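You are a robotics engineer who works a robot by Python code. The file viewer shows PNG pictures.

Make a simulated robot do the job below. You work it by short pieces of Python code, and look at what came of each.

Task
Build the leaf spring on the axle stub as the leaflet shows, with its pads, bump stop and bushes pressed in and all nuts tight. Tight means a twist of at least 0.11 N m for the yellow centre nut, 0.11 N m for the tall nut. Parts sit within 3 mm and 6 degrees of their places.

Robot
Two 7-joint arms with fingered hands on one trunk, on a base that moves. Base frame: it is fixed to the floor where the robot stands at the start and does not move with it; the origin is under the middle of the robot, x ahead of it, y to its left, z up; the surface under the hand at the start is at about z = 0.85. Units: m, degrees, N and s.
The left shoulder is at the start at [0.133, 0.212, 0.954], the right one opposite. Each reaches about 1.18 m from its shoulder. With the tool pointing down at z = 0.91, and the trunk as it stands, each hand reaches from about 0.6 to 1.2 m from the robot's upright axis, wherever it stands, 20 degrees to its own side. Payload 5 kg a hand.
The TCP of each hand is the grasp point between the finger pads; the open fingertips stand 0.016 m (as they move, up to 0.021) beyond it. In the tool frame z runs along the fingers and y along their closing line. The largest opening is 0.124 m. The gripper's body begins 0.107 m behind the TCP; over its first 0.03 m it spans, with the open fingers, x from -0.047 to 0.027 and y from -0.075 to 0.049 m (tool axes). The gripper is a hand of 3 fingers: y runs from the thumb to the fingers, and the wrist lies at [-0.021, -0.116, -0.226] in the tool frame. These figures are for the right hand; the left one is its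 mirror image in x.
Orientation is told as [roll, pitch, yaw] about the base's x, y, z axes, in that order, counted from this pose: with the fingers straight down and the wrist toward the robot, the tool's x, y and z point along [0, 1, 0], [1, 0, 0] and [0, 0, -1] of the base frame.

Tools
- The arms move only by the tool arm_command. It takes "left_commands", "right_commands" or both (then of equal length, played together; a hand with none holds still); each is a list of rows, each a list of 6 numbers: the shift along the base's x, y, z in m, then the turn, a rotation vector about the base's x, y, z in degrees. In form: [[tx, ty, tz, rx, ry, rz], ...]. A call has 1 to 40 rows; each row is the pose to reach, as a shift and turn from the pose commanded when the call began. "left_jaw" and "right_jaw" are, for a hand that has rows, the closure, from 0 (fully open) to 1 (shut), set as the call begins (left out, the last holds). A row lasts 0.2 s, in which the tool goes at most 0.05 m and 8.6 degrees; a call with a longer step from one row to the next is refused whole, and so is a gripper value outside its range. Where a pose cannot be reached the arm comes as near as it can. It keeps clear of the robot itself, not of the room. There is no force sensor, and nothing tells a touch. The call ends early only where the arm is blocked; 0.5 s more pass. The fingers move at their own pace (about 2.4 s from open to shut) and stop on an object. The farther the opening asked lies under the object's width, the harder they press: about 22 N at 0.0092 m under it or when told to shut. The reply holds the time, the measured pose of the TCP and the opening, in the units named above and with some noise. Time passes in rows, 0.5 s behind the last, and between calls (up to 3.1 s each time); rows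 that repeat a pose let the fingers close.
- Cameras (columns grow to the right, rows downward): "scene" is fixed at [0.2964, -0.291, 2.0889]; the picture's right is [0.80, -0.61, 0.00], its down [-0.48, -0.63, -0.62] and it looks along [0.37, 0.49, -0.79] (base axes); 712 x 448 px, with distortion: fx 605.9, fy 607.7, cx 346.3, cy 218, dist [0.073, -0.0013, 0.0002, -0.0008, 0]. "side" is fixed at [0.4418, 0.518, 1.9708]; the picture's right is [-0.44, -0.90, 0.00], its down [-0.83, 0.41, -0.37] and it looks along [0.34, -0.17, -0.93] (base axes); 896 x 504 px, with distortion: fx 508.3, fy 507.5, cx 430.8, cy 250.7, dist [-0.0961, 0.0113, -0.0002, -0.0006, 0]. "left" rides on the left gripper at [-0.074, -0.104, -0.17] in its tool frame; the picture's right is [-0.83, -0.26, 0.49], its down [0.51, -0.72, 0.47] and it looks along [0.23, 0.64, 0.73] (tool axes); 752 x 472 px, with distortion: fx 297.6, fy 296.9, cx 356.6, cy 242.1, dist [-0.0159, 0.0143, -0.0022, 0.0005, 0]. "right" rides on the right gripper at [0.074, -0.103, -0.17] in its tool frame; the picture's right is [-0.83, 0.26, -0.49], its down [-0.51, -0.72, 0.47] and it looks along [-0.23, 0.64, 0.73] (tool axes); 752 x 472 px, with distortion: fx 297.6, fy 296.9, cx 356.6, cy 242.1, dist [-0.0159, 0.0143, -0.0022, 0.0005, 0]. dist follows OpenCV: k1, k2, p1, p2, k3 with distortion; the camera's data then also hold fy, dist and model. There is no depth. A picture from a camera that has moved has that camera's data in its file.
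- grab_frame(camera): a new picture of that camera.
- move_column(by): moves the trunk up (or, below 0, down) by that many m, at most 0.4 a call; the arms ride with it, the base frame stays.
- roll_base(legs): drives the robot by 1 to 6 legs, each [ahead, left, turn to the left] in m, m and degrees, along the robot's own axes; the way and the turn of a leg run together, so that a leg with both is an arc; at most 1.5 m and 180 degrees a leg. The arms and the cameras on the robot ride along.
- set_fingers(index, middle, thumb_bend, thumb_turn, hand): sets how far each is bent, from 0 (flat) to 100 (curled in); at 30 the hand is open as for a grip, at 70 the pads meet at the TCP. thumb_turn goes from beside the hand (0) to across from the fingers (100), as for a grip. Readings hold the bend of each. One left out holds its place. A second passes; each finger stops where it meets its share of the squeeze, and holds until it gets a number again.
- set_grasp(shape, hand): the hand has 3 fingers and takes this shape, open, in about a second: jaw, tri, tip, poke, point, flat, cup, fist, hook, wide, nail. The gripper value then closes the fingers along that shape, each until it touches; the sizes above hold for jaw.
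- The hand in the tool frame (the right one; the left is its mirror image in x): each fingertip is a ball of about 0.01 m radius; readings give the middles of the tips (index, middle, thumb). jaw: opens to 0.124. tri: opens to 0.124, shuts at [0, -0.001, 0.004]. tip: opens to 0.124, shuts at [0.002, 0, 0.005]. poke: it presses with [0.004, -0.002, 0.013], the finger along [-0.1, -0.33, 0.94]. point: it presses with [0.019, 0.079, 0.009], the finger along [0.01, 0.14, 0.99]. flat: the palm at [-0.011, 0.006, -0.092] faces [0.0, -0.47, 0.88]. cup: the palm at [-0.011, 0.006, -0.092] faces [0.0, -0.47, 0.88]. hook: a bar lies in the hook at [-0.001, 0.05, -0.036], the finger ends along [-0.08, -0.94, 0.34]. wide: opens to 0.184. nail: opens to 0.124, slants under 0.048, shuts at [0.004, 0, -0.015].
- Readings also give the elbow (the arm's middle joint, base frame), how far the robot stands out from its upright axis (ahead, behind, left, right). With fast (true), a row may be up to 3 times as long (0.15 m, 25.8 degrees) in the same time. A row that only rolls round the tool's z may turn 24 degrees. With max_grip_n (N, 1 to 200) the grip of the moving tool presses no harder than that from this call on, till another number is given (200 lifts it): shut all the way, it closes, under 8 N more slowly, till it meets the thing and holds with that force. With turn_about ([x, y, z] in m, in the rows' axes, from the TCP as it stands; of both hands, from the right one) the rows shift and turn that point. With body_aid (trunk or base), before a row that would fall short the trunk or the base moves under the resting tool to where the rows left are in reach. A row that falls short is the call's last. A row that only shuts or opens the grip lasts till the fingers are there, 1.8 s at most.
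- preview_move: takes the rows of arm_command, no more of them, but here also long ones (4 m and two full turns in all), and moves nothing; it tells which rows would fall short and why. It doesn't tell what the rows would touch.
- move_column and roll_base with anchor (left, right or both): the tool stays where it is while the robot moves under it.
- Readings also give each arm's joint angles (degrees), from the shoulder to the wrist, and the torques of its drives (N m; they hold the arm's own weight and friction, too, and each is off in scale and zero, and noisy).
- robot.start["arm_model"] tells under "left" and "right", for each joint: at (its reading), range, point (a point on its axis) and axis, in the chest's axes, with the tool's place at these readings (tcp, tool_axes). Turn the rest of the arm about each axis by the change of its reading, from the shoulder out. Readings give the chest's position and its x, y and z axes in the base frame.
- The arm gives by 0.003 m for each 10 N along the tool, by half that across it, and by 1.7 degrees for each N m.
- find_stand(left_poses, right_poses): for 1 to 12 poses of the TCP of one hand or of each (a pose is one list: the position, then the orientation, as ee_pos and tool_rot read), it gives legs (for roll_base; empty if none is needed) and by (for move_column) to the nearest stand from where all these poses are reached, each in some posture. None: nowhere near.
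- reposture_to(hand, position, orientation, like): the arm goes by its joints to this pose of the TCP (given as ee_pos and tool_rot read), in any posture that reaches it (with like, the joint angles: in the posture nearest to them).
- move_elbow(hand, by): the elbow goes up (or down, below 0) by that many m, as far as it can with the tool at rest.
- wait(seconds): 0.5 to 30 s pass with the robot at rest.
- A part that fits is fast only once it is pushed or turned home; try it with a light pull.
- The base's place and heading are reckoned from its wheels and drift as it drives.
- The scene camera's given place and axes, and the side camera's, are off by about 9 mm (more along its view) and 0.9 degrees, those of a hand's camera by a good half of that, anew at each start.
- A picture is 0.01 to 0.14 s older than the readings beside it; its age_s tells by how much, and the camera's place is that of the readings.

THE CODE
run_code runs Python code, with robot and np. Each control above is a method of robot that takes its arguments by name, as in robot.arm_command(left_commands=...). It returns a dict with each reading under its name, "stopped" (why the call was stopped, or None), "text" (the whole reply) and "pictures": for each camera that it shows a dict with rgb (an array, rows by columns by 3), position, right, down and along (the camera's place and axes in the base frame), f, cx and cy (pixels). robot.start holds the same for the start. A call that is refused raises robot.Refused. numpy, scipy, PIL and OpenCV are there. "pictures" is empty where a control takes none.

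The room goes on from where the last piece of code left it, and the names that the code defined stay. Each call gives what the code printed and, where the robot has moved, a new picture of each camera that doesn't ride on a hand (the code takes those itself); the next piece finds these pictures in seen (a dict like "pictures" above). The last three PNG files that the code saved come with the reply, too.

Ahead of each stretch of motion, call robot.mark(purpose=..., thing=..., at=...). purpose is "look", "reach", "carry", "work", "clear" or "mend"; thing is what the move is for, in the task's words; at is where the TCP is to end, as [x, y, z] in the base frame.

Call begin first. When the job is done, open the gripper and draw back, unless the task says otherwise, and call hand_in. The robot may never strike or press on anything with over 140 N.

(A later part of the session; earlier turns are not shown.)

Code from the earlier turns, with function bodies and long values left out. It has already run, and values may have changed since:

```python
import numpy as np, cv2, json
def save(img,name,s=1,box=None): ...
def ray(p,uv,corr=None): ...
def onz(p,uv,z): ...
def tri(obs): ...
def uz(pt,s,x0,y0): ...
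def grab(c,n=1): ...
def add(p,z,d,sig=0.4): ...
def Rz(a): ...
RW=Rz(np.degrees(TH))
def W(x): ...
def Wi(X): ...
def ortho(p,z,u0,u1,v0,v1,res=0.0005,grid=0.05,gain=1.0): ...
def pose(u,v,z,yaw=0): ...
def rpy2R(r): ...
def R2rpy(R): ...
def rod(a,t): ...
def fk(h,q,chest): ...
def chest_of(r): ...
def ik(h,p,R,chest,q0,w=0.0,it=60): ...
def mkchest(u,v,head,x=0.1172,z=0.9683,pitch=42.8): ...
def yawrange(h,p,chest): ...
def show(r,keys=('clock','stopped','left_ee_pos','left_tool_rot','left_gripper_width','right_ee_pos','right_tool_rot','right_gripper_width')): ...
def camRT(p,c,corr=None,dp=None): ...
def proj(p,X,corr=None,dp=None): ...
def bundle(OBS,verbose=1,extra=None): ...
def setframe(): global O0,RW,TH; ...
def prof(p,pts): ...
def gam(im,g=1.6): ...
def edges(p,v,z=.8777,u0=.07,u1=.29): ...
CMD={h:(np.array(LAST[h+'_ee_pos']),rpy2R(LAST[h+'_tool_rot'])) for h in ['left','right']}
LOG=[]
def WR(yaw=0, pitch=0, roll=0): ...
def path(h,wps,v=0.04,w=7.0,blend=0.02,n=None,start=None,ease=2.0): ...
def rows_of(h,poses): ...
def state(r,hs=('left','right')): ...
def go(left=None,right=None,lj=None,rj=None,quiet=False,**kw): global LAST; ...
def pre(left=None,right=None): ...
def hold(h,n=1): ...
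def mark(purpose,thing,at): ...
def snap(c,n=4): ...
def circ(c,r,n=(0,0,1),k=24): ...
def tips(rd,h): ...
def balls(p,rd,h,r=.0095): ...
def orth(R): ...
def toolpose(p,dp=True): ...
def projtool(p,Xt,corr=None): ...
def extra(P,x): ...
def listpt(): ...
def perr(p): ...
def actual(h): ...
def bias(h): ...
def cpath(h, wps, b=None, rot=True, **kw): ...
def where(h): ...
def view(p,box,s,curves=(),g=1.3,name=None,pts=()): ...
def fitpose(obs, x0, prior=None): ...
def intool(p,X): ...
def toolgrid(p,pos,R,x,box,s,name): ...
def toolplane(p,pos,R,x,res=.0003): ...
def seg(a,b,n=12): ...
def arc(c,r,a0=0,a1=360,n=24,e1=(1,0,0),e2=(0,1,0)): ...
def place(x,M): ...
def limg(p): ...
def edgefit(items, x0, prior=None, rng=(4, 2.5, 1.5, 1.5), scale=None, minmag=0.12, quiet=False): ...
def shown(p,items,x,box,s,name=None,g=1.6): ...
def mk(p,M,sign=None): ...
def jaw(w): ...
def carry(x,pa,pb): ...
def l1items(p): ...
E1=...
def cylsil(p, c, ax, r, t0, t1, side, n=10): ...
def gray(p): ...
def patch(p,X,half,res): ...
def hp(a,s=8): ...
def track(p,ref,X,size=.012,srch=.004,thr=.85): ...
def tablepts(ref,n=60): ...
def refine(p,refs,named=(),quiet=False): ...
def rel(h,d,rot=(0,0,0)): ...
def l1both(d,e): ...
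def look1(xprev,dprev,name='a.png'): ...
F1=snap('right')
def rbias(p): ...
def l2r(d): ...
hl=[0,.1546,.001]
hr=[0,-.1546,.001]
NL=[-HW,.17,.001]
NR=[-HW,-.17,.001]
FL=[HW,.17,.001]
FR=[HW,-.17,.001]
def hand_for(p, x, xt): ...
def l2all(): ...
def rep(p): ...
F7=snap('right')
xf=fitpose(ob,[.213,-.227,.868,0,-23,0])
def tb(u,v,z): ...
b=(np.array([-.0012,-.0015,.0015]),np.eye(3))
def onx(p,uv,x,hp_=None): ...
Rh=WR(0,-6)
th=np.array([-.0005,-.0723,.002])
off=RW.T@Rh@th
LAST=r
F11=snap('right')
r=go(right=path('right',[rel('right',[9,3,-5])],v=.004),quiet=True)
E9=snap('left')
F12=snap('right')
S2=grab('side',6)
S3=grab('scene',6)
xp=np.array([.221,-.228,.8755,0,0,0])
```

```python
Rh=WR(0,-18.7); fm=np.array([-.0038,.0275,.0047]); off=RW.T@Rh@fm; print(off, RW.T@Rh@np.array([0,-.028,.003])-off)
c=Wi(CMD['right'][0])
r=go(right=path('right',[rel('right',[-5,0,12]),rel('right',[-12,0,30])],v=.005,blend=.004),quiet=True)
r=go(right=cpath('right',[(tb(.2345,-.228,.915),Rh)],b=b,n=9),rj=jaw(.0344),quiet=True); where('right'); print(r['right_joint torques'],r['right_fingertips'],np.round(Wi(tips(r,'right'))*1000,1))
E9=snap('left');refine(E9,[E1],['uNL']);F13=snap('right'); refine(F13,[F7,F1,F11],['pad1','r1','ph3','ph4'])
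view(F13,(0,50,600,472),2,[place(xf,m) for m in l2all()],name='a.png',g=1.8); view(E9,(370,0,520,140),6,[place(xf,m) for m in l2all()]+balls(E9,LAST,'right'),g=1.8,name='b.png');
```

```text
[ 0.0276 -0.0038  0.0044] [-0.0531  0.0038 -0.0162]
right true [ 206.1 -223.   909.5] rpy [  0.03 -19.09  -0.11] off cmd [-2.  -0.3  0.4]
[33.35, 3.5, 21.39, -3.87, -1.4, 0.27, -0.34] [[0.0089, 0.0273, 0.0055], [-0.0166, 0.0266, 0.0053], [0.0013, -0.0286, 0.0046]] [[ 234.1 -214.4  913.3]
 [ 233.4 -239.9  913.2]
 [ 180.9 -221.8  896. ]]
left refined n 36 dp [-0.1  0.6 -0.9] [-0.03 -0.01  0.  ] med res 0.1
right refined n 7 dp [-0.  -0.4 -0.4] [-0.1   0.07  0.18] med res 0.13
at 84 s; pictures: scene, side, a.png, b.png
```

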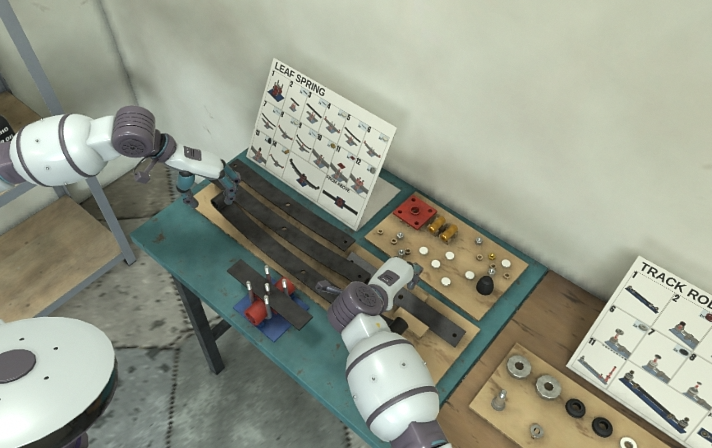

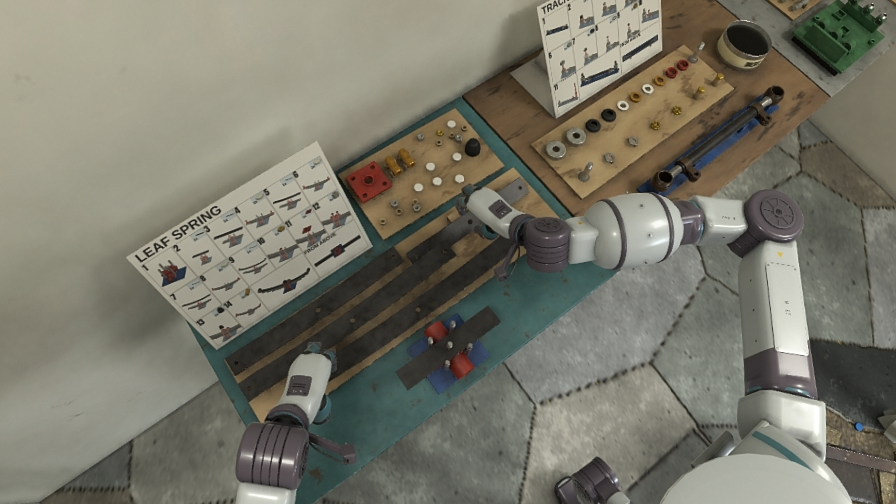

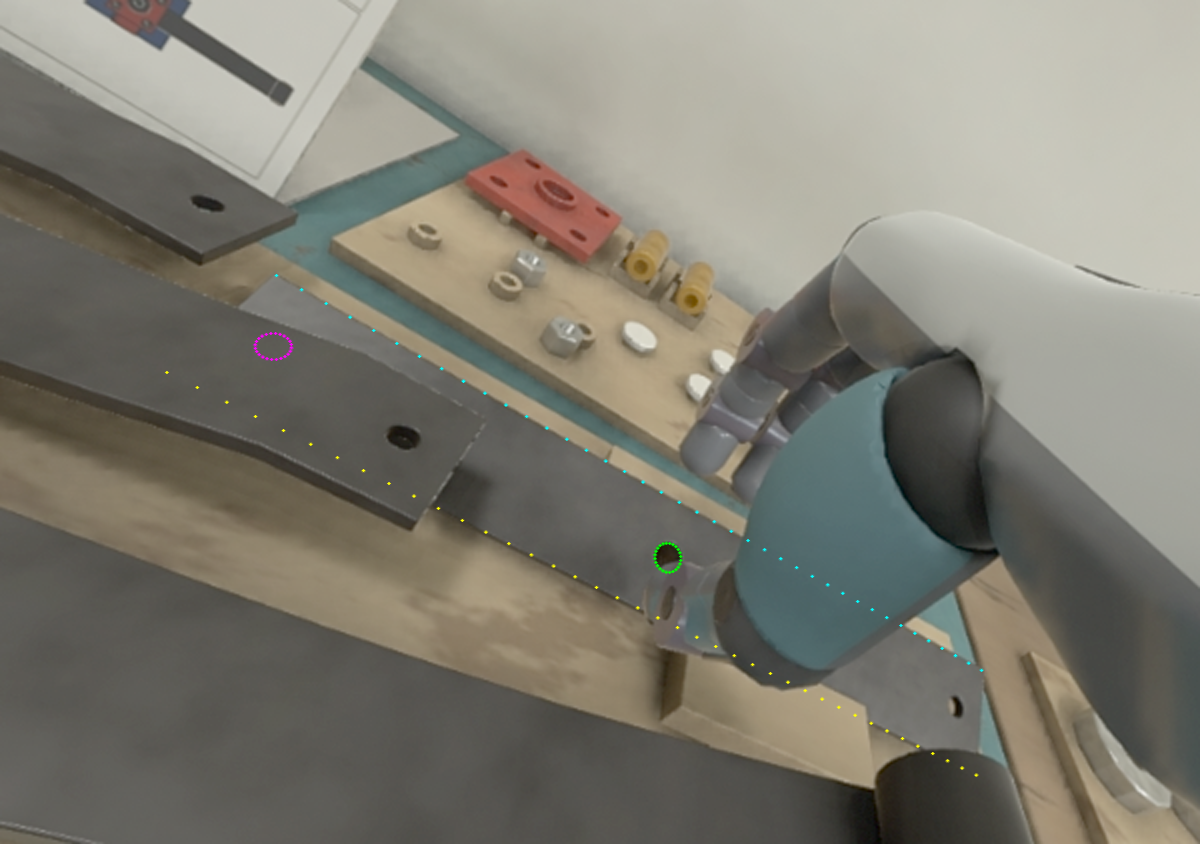

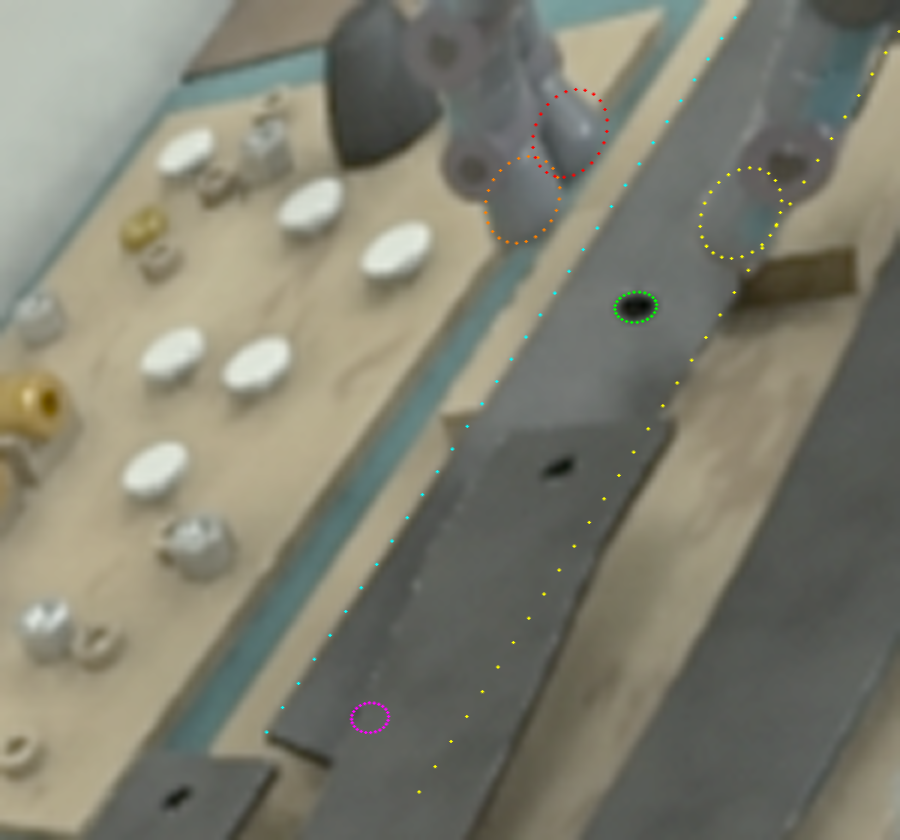

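```python
import inspect
d=snap('right');e=snap('left');s_=grab('side',4);c_=grab('scene',4)
print(type(d),d.keys())
save(view(d,(0,0,752,472),1.6,g=1.4),'a.png');save(view(s_,(200,50,750,450),2.2),'b.png');save(view(c_,(100,40,600,400),2.4),'c.png')
```

```text
<class 'dict'> dict_keys(['position', 'right', 'down', 'along', 'f', 'cx', 'cy', 'fy', 'dist', 'model', 'age_s', 'rgb', 'cam', 'sd', 'rd', 'cmd'])
at 84 s; pictures: a.png, b.png, c.png
```

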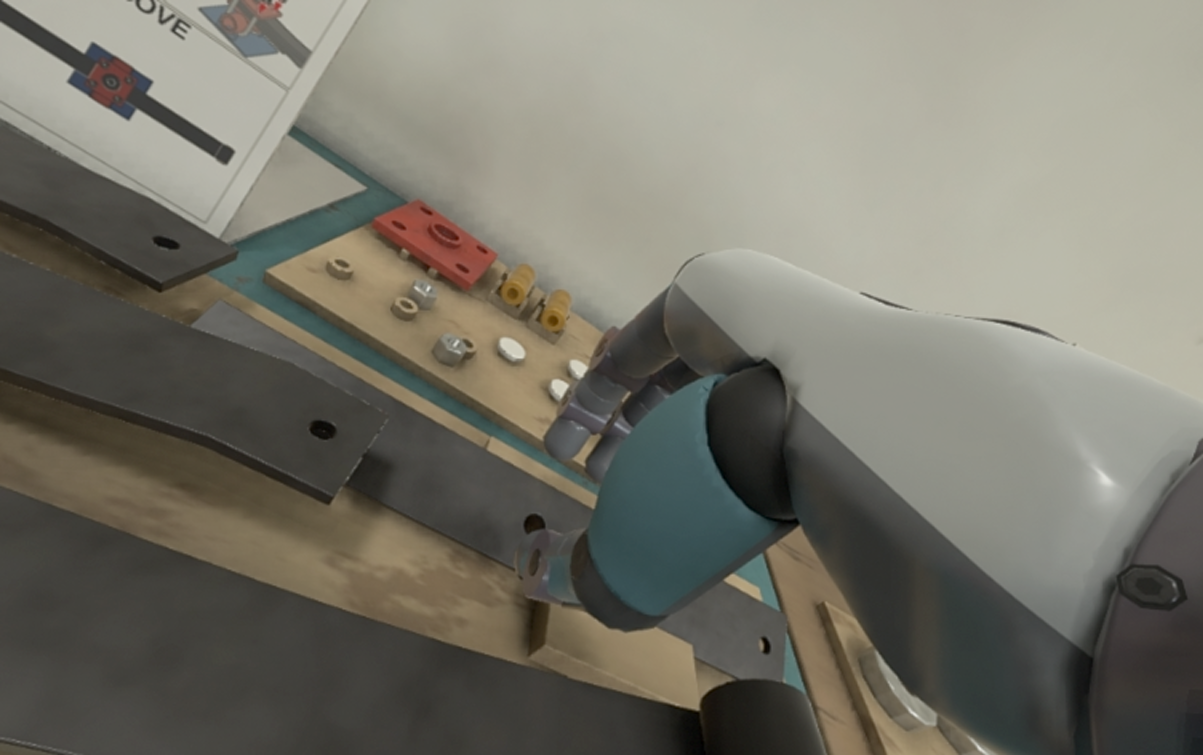

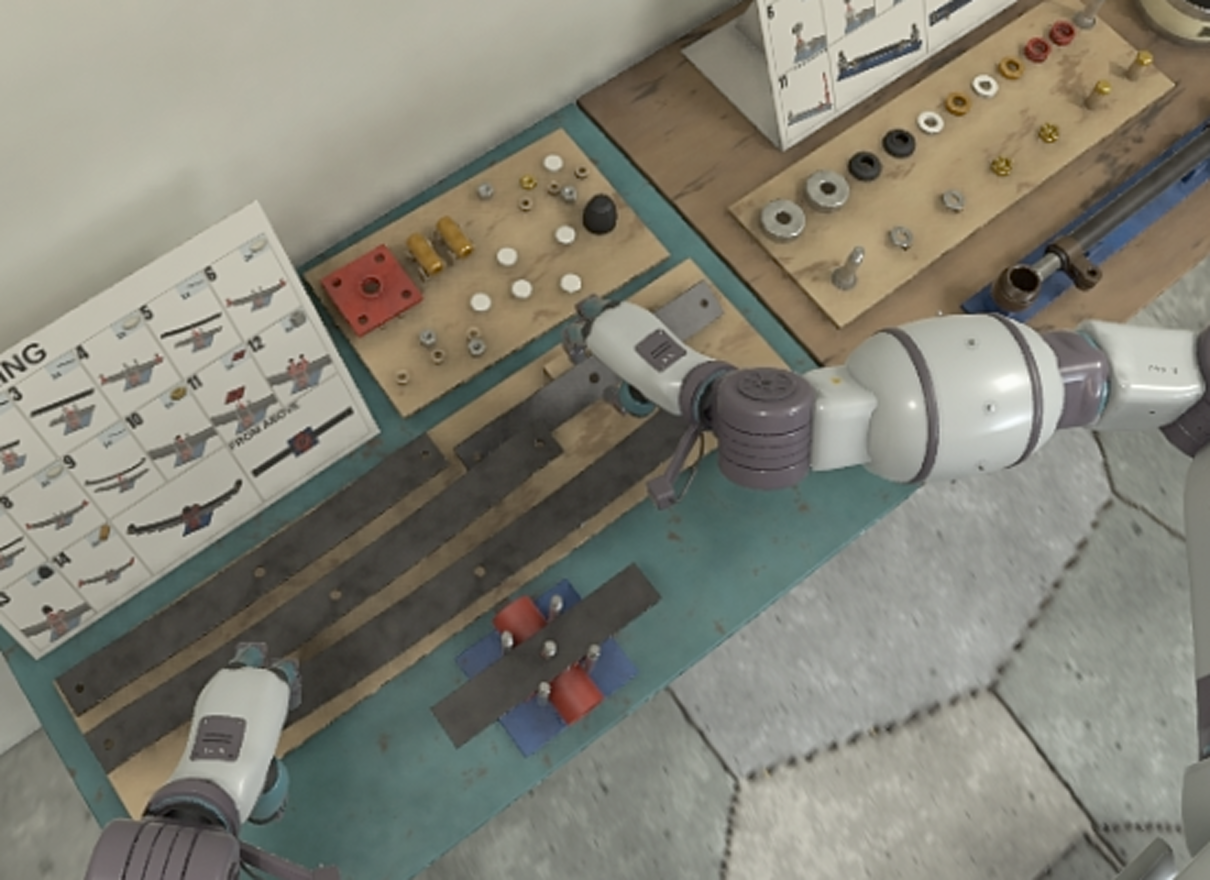

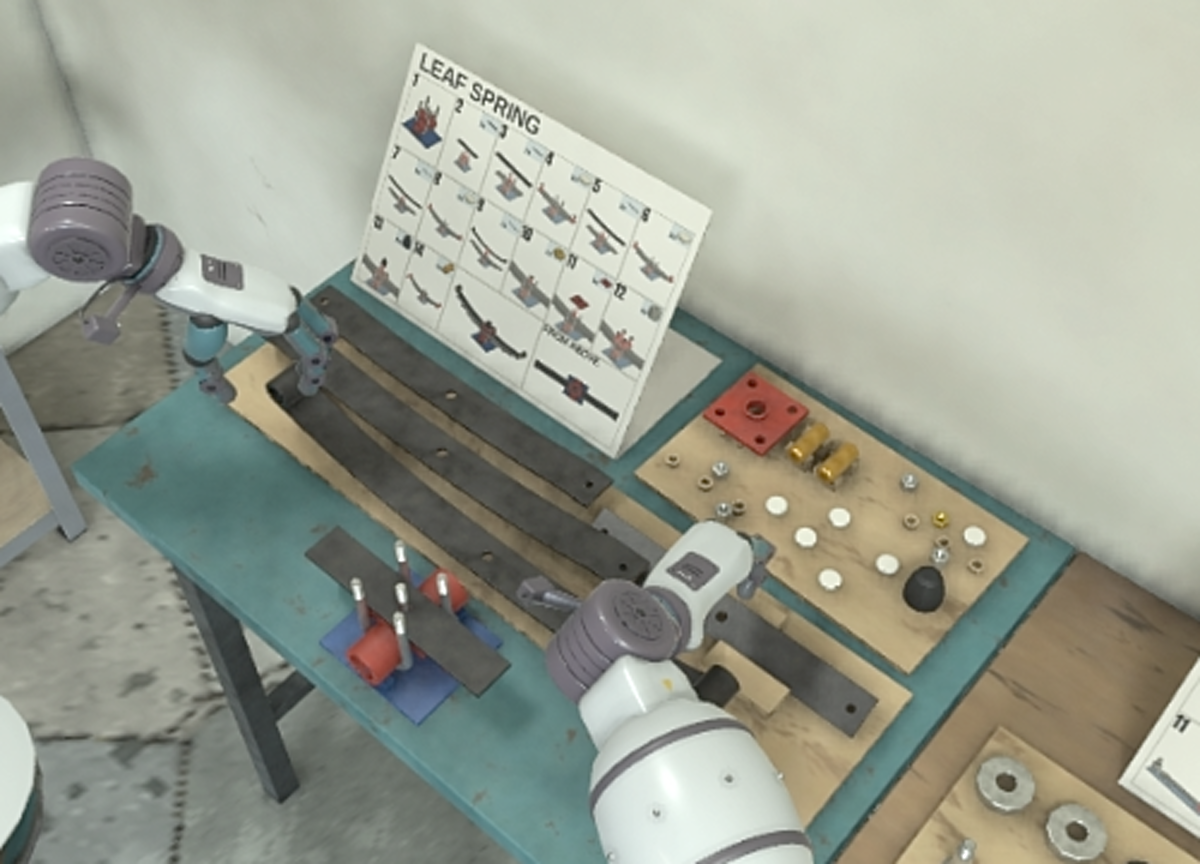

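```python
print(off,b,Wi(CMD['right'][0])); where('right')
mark('mend','second leaf',tb(.2345,-.227,.885))
r=go(right=cpath('right',[(tb(.2345,-.227,.885),Rh)],b=b,v=.008))
print(r['right_joint_torques'] if 'right_joint_torques' in r else [k for k in r])
d=snap('right');e=snap('left');where('right')
save(view(d,(200,150,520,440),3.5,balls(d,d['rd'],'right'),g=1.5),'a.png');save(view(e,(370,0,540,150),6,g=1.6),'b.png')
pos,R=toolpose(d);print(np.round(Wi(pos+np.array(d['rd']['right_fingertips'])@R.T)*1000,1))
```

```text
[ 0.0276 -0.0038  0.0044] (array([-0.0012, -0.0015,  0.0015]), array([[1., 0., 0.],
       [0., 1., 0.],
       [0., 0., 1.]])) [ 0.2081 -0.2227  0.9091]
right true [ 206.1 -223.   909.5] rpy [  0.03 -19.09  -0.11] off cmd [-2.  -0.3  0.4]
right t 86.0 at [ 205.8 -221.2  887.3] err [-2.4  0.5  8.2] [-0.   -1.4  -0.26] w 0.0358 bend [59.0, 60.0, 58.0, 100.0] elb [-0.2  -0.62  1.06]
   right joints allow a turn about the tool's z of [100.0, -230.0]
['stopped', 'text', 'clock', 'left_ee_pos', 'left_tool_rot', 'left_gripper_width', 'left_shape', 'left_bend', 'left_fingertips', 'left_joint angles', 'left_joint torques', 'left_elbow', 'right_ee_pos', 'right_tool_rot', 'right_gripper_width', 'right_shape', 'right_bend', 'right_fingertips', 'right_joint angles', 'right_joint torques', 'right_elbow', "right joints allow a turn about the tool's z of", 'trunk travel left (down, up)', 'robot x, y, heading', 'stands out', 'chest position', 'chest axes', 'pictures']
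right true [ 204.6 -221.   887.6] rpy [ -0.11 -20.06  -0.05] off cmd [-3.6  0.7  8.4]
[[ 232.1 -212.2  891.8]
 [ 230.8 -237.2  892.7]
 [ 179.3 -219.7  873.4]]
at 86 s; pictures: scene, side, a.png, b.png
```

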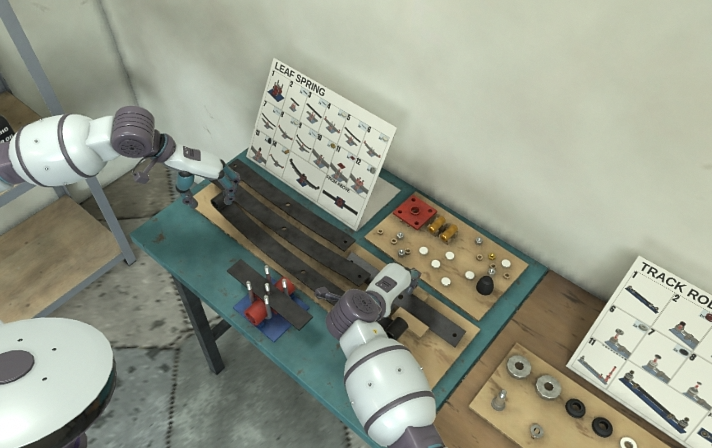

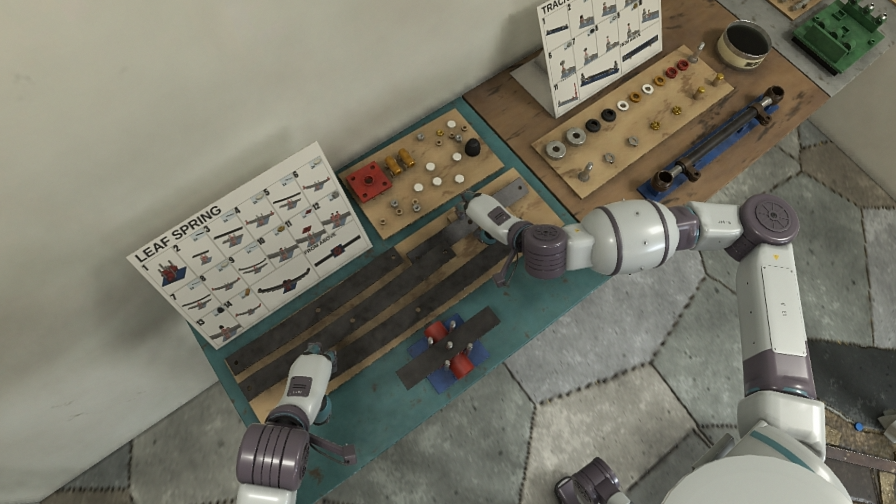

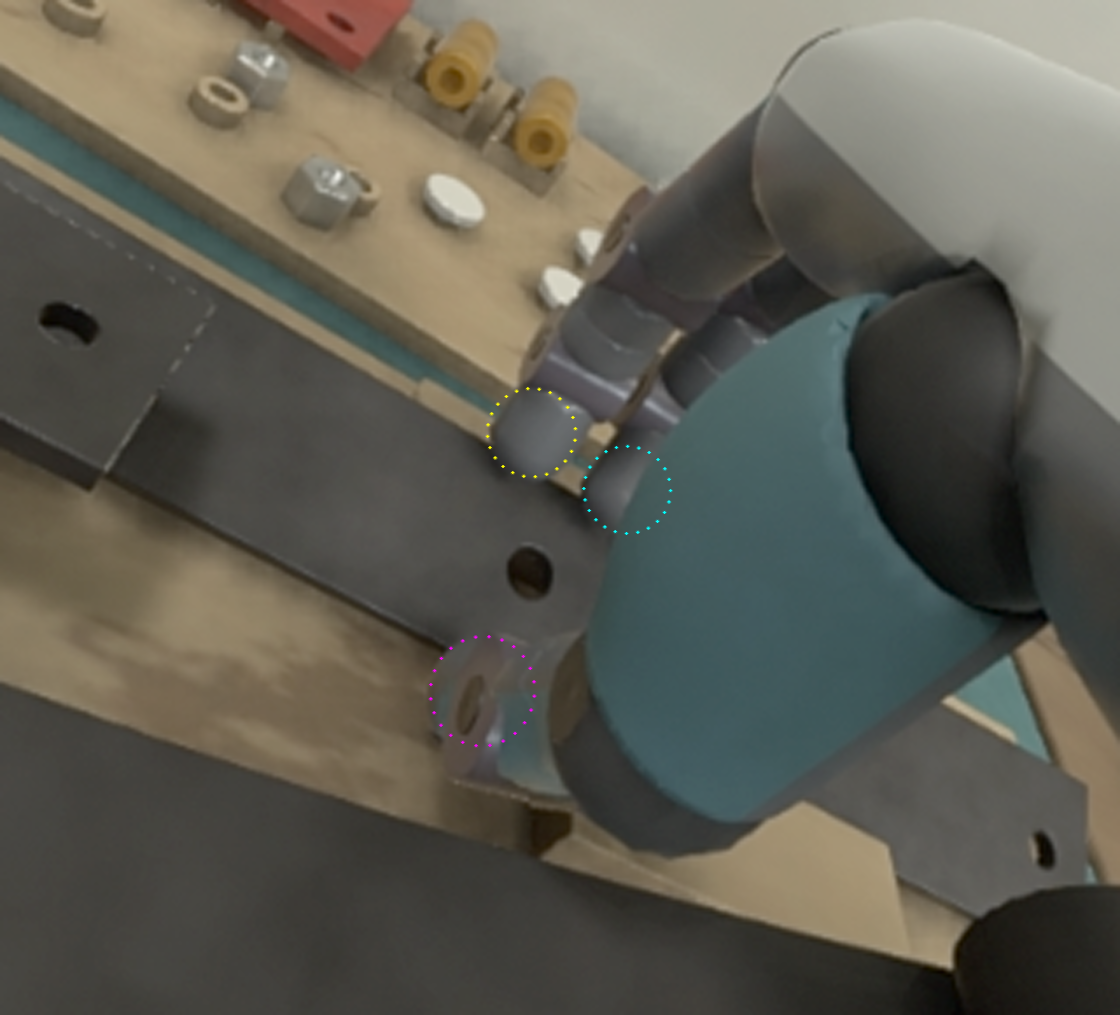

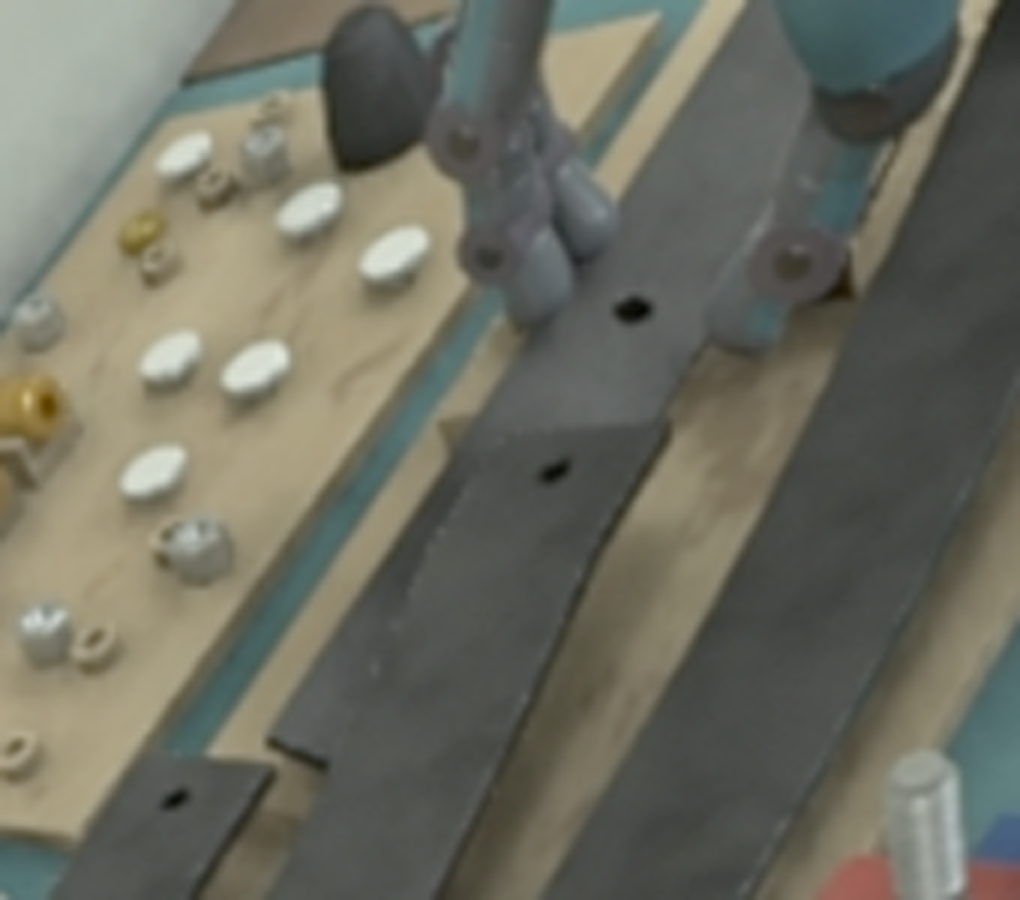

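```python
refine(d,[F1,F7],['pad1','r1','ph3','ph4'])
print(xf, hl,hr,NL,NR,FL,FR)
cur=[place(xf,m) for m in l2all()]+[place(xf,arc(hr,.0048))]
save(view(d,(200,220,520,440),4,cur,g=1.5),'a.png');save(view(e,(370,0,540,150),6,cur,g=1.6),'b.png'); rep(d)
print([np.round(l[1]['right_joint torques'],1) for l in LOG[-3:]])
```

```text
right refined n 6 dp [ 0.4 -0.3 -0.3] [-0.12  0.08  0.16] med res 0.2
[  0.2172  -0.2279   0.8706  -0.0593 -24.1459   0.1987] [0, 0.1546, 0.001] [0, -0.1546, 0.001] [-0.0224, 0.17, 0.001] [-0.0224, -0.17, 0.001] [0.0224, 0.17, 0.001] [0.0224, -0.17, 0.001]
NL [195.8 -58.  862.1] NR [ 196.9 -398.   862.7] Nc [ 196.7 -228.   861.5] Ncb [ 198.8 -228.   856.9] Fc [ 237.6 -227.8  879.8] Fcb [ 239.7 -227.8  875.2] 
[[ 232.5 -212.2  891.2]
 [ 231.2 -237.2  892.2]
 [ 179.6 -219.9  873. ]]
tips in leaf frame [[ 22.4  15.6  12.5]
 [ 21.6  -9.4  14. ]
 [-33.3   8.1  17.5]]
block edge in leaf frame [ 9.7347  0.8549 -4.7402]
[array([40.2,  2.9, 21.5, -3.9, -0.9,  0.5, -0.4]), array([33.4,  3.5, 21.4, -3.9, -1.4,  0.3, -0.3]), array([22.2,  3.6, 12.4, -4.3,  0.9, -0.4, -0.4])]
at 86 s; pictures: a.png, b.png
```

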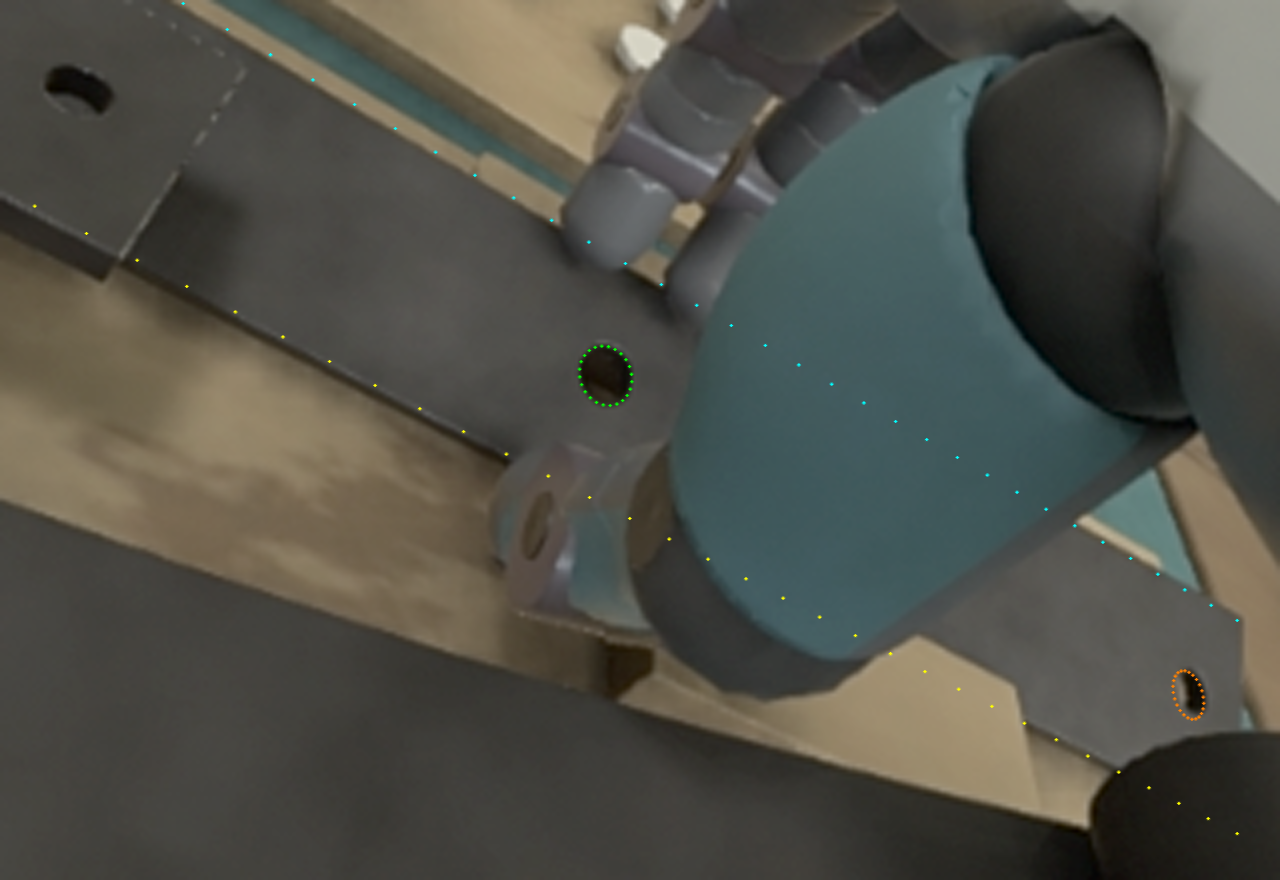

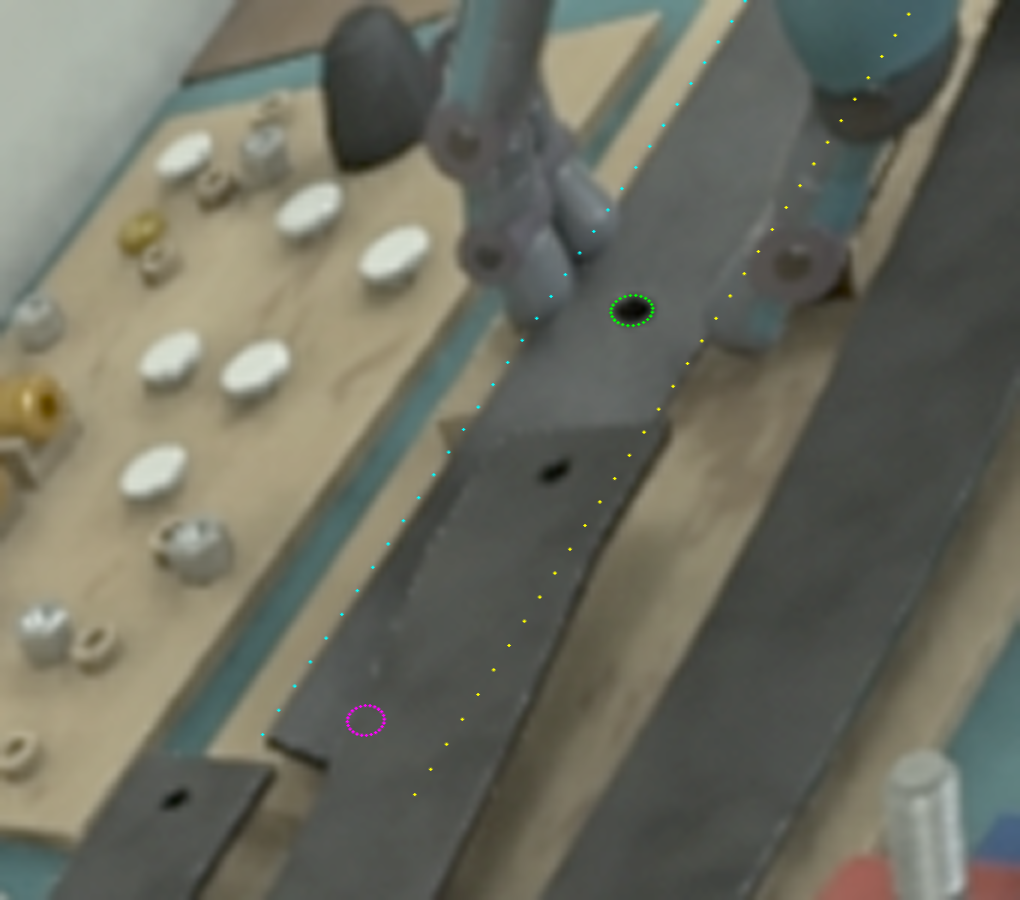

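```python
r=go(right=path('right',[rel('right',[5.5,0,-0.5])],n=3,ease=1))
def l2look(x0,box=(200,220,520,440)):
    global xf
    d=snap('right');e=snap('left');refine(d,[F1,F7],['pad1','r1','ph3','ph4'])
    cur=[place(x0,m) for m in l2all()]+[place(x0,arc(hr,.0048))]
    save(view(d,box,4,cur,g=1.5),'a.png');save(view(e,(370,0,540,150),6,cur,g=1.6),'b.png'); rep(d)
    print(np.round(LAST['right_joint torques'],1)); return d,e
d,e=l2look(xf)
```

```text
right t 87.1 at [ 210.7 -221.   888.5] err [-3.   0.7  9.9] [-0.1  -1.3  -0.19] w 0.0335 bend [59.0, 63.0, 59.0, 100.0] elb [-0.2  -0.63  1.06]
   right joints allow a turn about the tool's z of [110.0, -230.0]
right refined n 5 dp [-0.5 -1.5 -0.7] [-0.12  0.11  0.05] med res 0.13
NL [195.8 -58.  862.1] NR [ 196.9 -398.   862.7] Nc [ 196.7 -228.   861.5] Ncb [ 198.8 -228.   856.9] Fc [ 237.6 -227.8  879.8] Fcb [ 239.7 -227.8  875.2] 
[[ 235.6 -214.2  892.1]
 [ 231.1 -236.7  893.1]
 [ 184.6 -220.7  875.1]]
tips in leaf frame [[ 25.6  13.6  12. ]
 [ 21.9  -8.9  14.8]
 [-27.8   7.3  17.4]]
block edge in leaf frame [ 9.7347  0.8549 -4.7402]
[23.8  5.1 13.  -7.   0.  -0.8 -0.4]
at 87 s; pictures: scene, side, a.png, b.png
```

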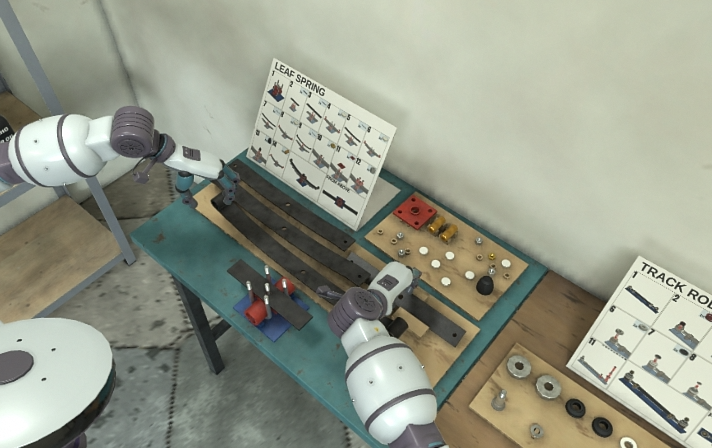

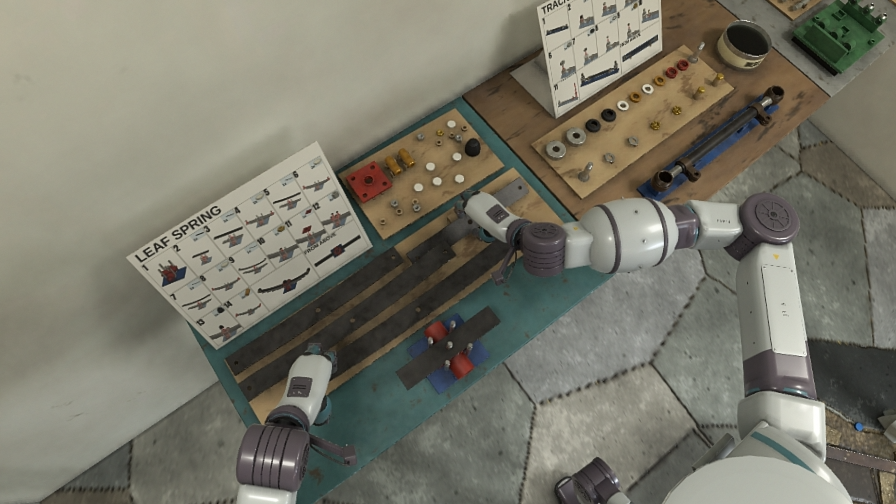

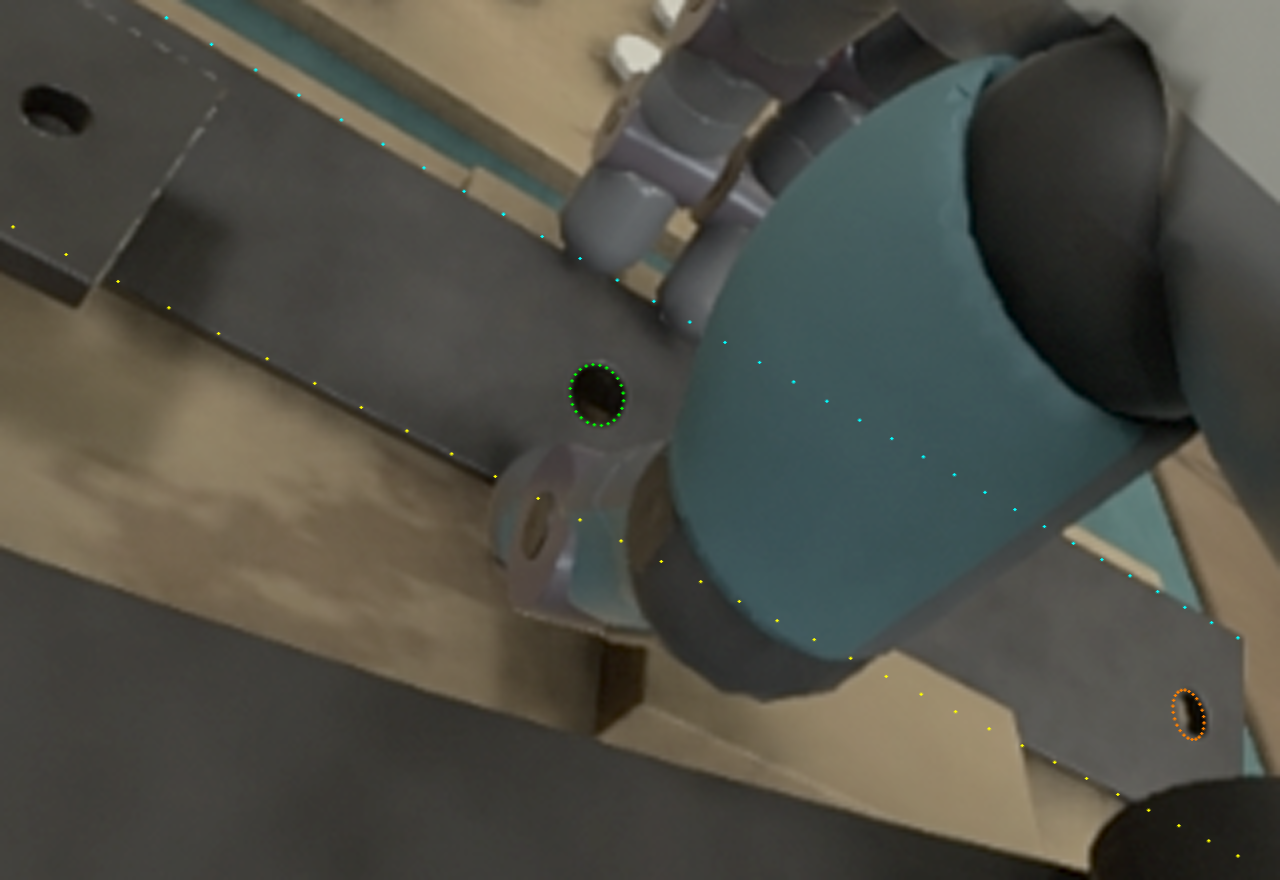

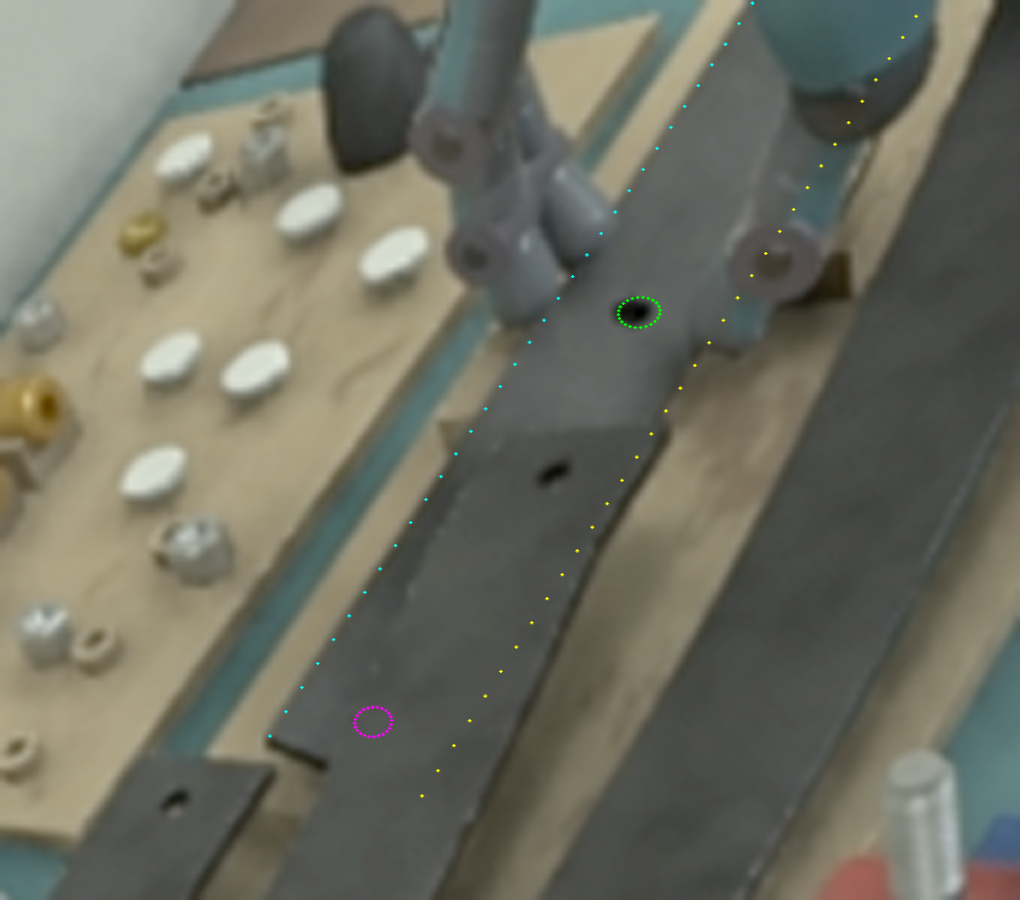

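```python
print(LAST['right_fingertips'])
Rh=WR(0,-14)
tm=np.array([-.0035,.0312,.0052])
def tb(u,v,z): return np.array([u,v,z])-(RW.T@Rh@tm)
print(tb(.2405,-.228,.900))
mark('mend','second leaf',tb(.2405,-.228,.900))
p0=Wi(CMD['right'][0])
r=go(right=path('right',[(p0+[0,0,.011],None),(tb(.2405,-.228,.900)-b[0],Rh)],n=5,ease=1,blend=.006),rj=jaw(.0424))
d,e=l2look(xf)
```

```text
[[0.0076, 0.0259, 0.0053], [-0.0149, 0.022, 0.0029], [0.0012, -0.0278, 0.0039]]
[ 0.209  -0.2245  0.8975]
right t 88.5 at [ 208.1 -224.5  897.2] err [-2.1 -1.5  1.2] [ 0.1  -0.1  -0.13] w 0.0433 bend [56.0, 56.0, 56.0, 100.0] elb [-0.19 -0.62  1.08]
   right joints allow a turn about the tool's z of [110.0, -220.0]
right refined n 8 dp [ 0.7 -0.3 -0.7] [-0.17  0.08  0.08] med res 0.14
NL [195.8 -58.  862.1] NR [ 196.9 -398.   862.7] Nc [ 196.7 -228.   861.5] Ncb [ 198.8 -228.   856.9] Fc [ 237.6 -227.8  879.8] Fcb [ 239.7 -227.8  875.2] 
[[ 239.4 -215.6  900. ]
 [ 238.  -238.7  899.9]
 [ 176.8 -224.4  885.8]]
tips in leaf frame [[ 32.3  12.1  17.7]
 [ 30.9 -10.9  18.2]
 [-30.7   3.5  30.4]]
block edge in leaf frame [ 9.7347  0.8549 -4.7402]
[33.6  3.4 21.  -3.8 -1.4  0.2 -0.3]
at 89 s; pictures: scene, side, a.png, b.png
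```

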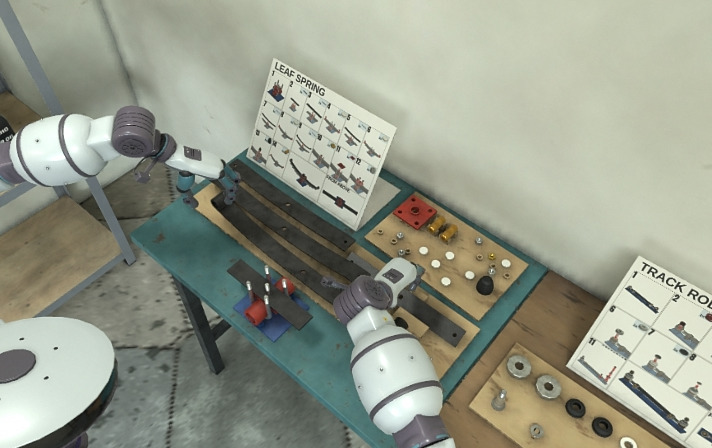

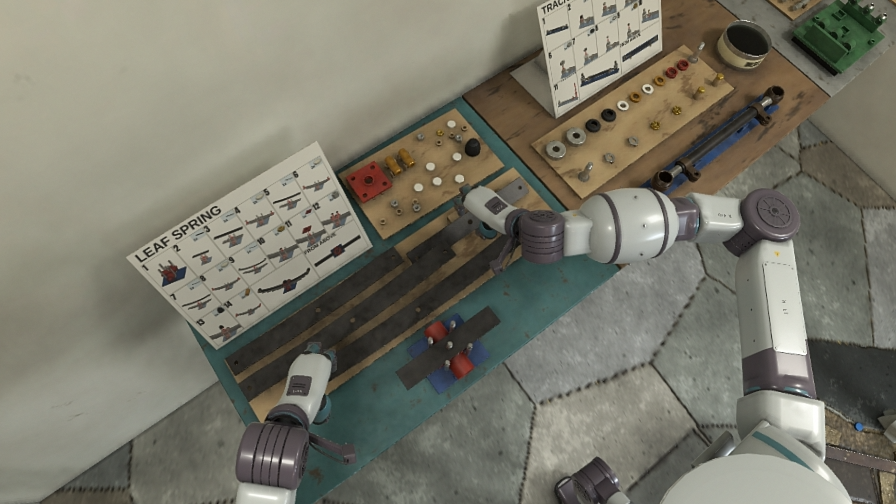

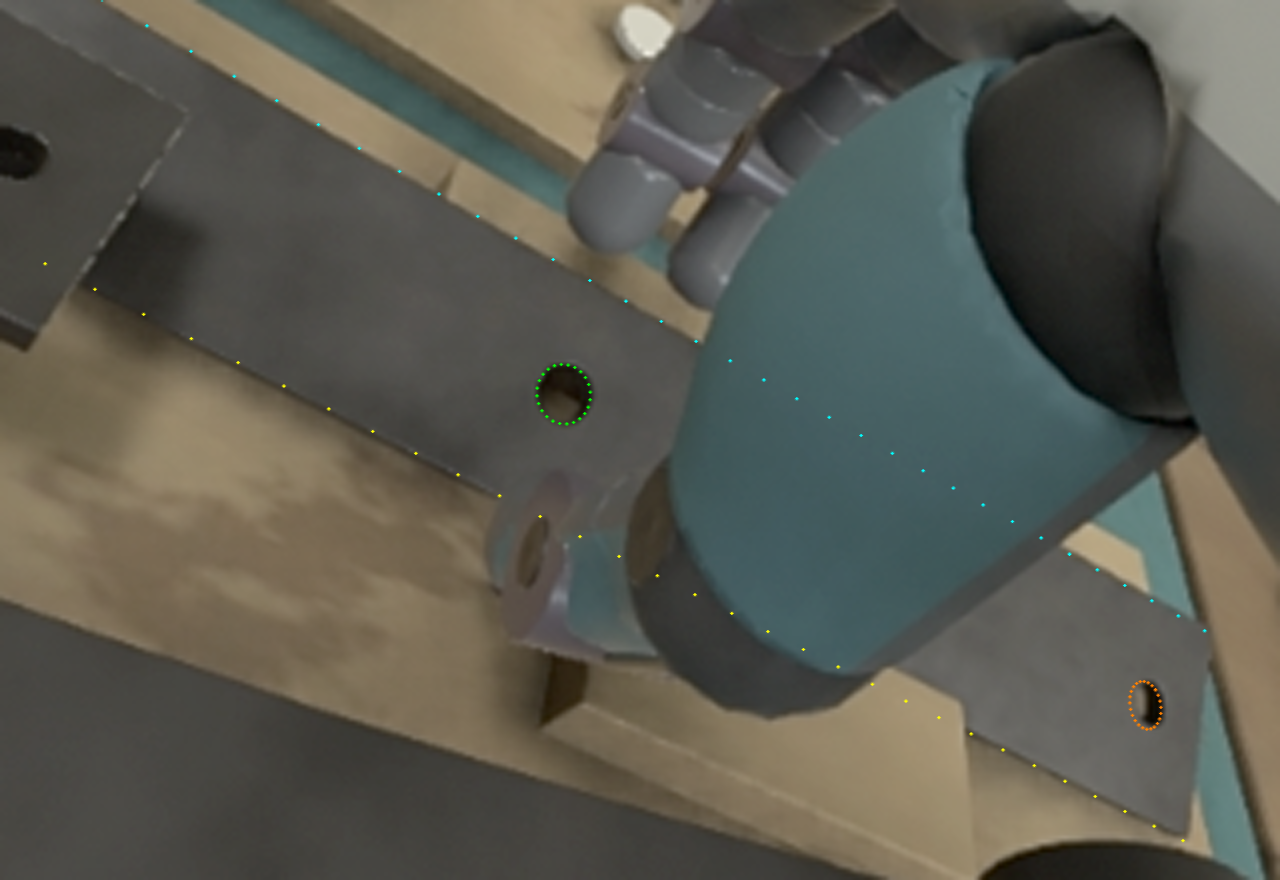

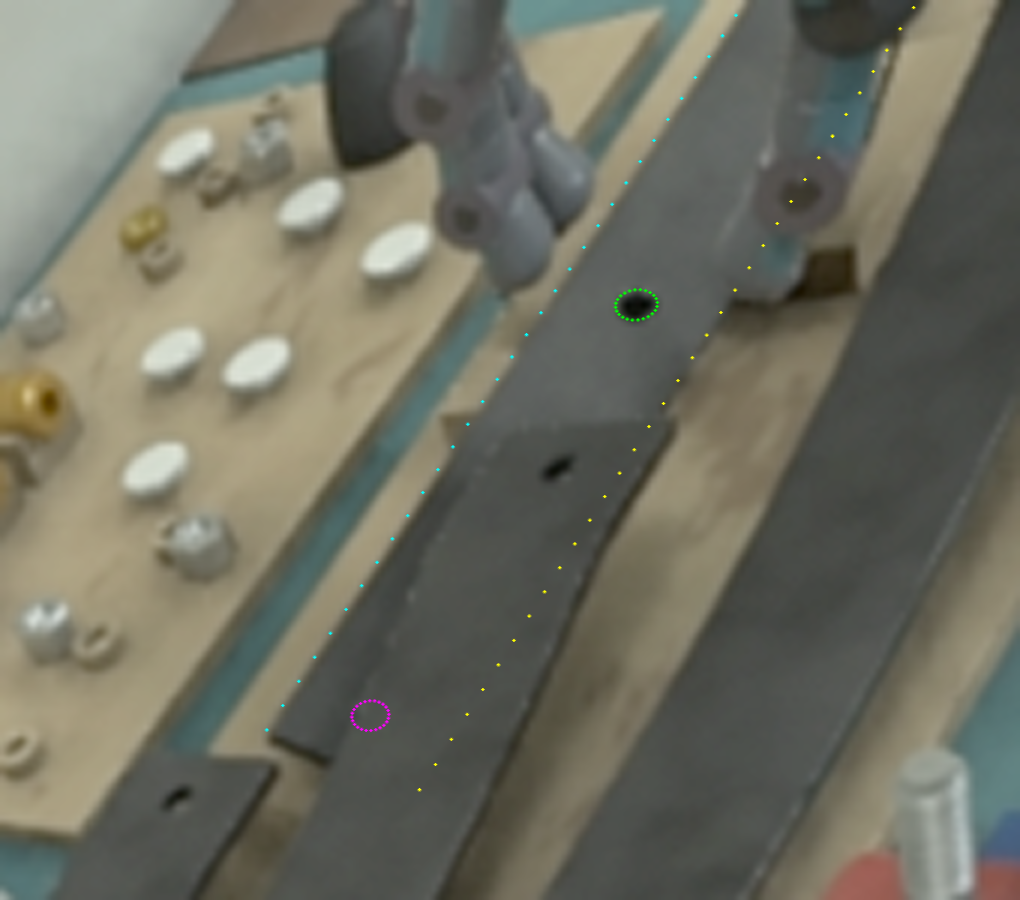

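```python
e=snap('left',10); refine(e,[E1],['uNL'])
pos,R=toolpose(d);T=pos+np.array(d['rd']['right_fingertips'])@R.T
cam=camRT(e,'left')[1]
cur=[circ(t,.0095,t-cam,30) for t in T]+[seg(t,t+[0,0,-.016],9) for t in T]
a=view(e,(435,5,515,65),13,g=1.8);a2=view(e,(435,5,515,65),13,cur+[place(xf,m) for m in l2all()],g=1.8)
save(a,'a.png');save(a2,'b.png')
```

```text
left refined n 37 dp [0.3 0.2 0.3] [-0.05  0.04 -0.03] med res 0.1
at 89 s; pictures: a.png, b.png
```

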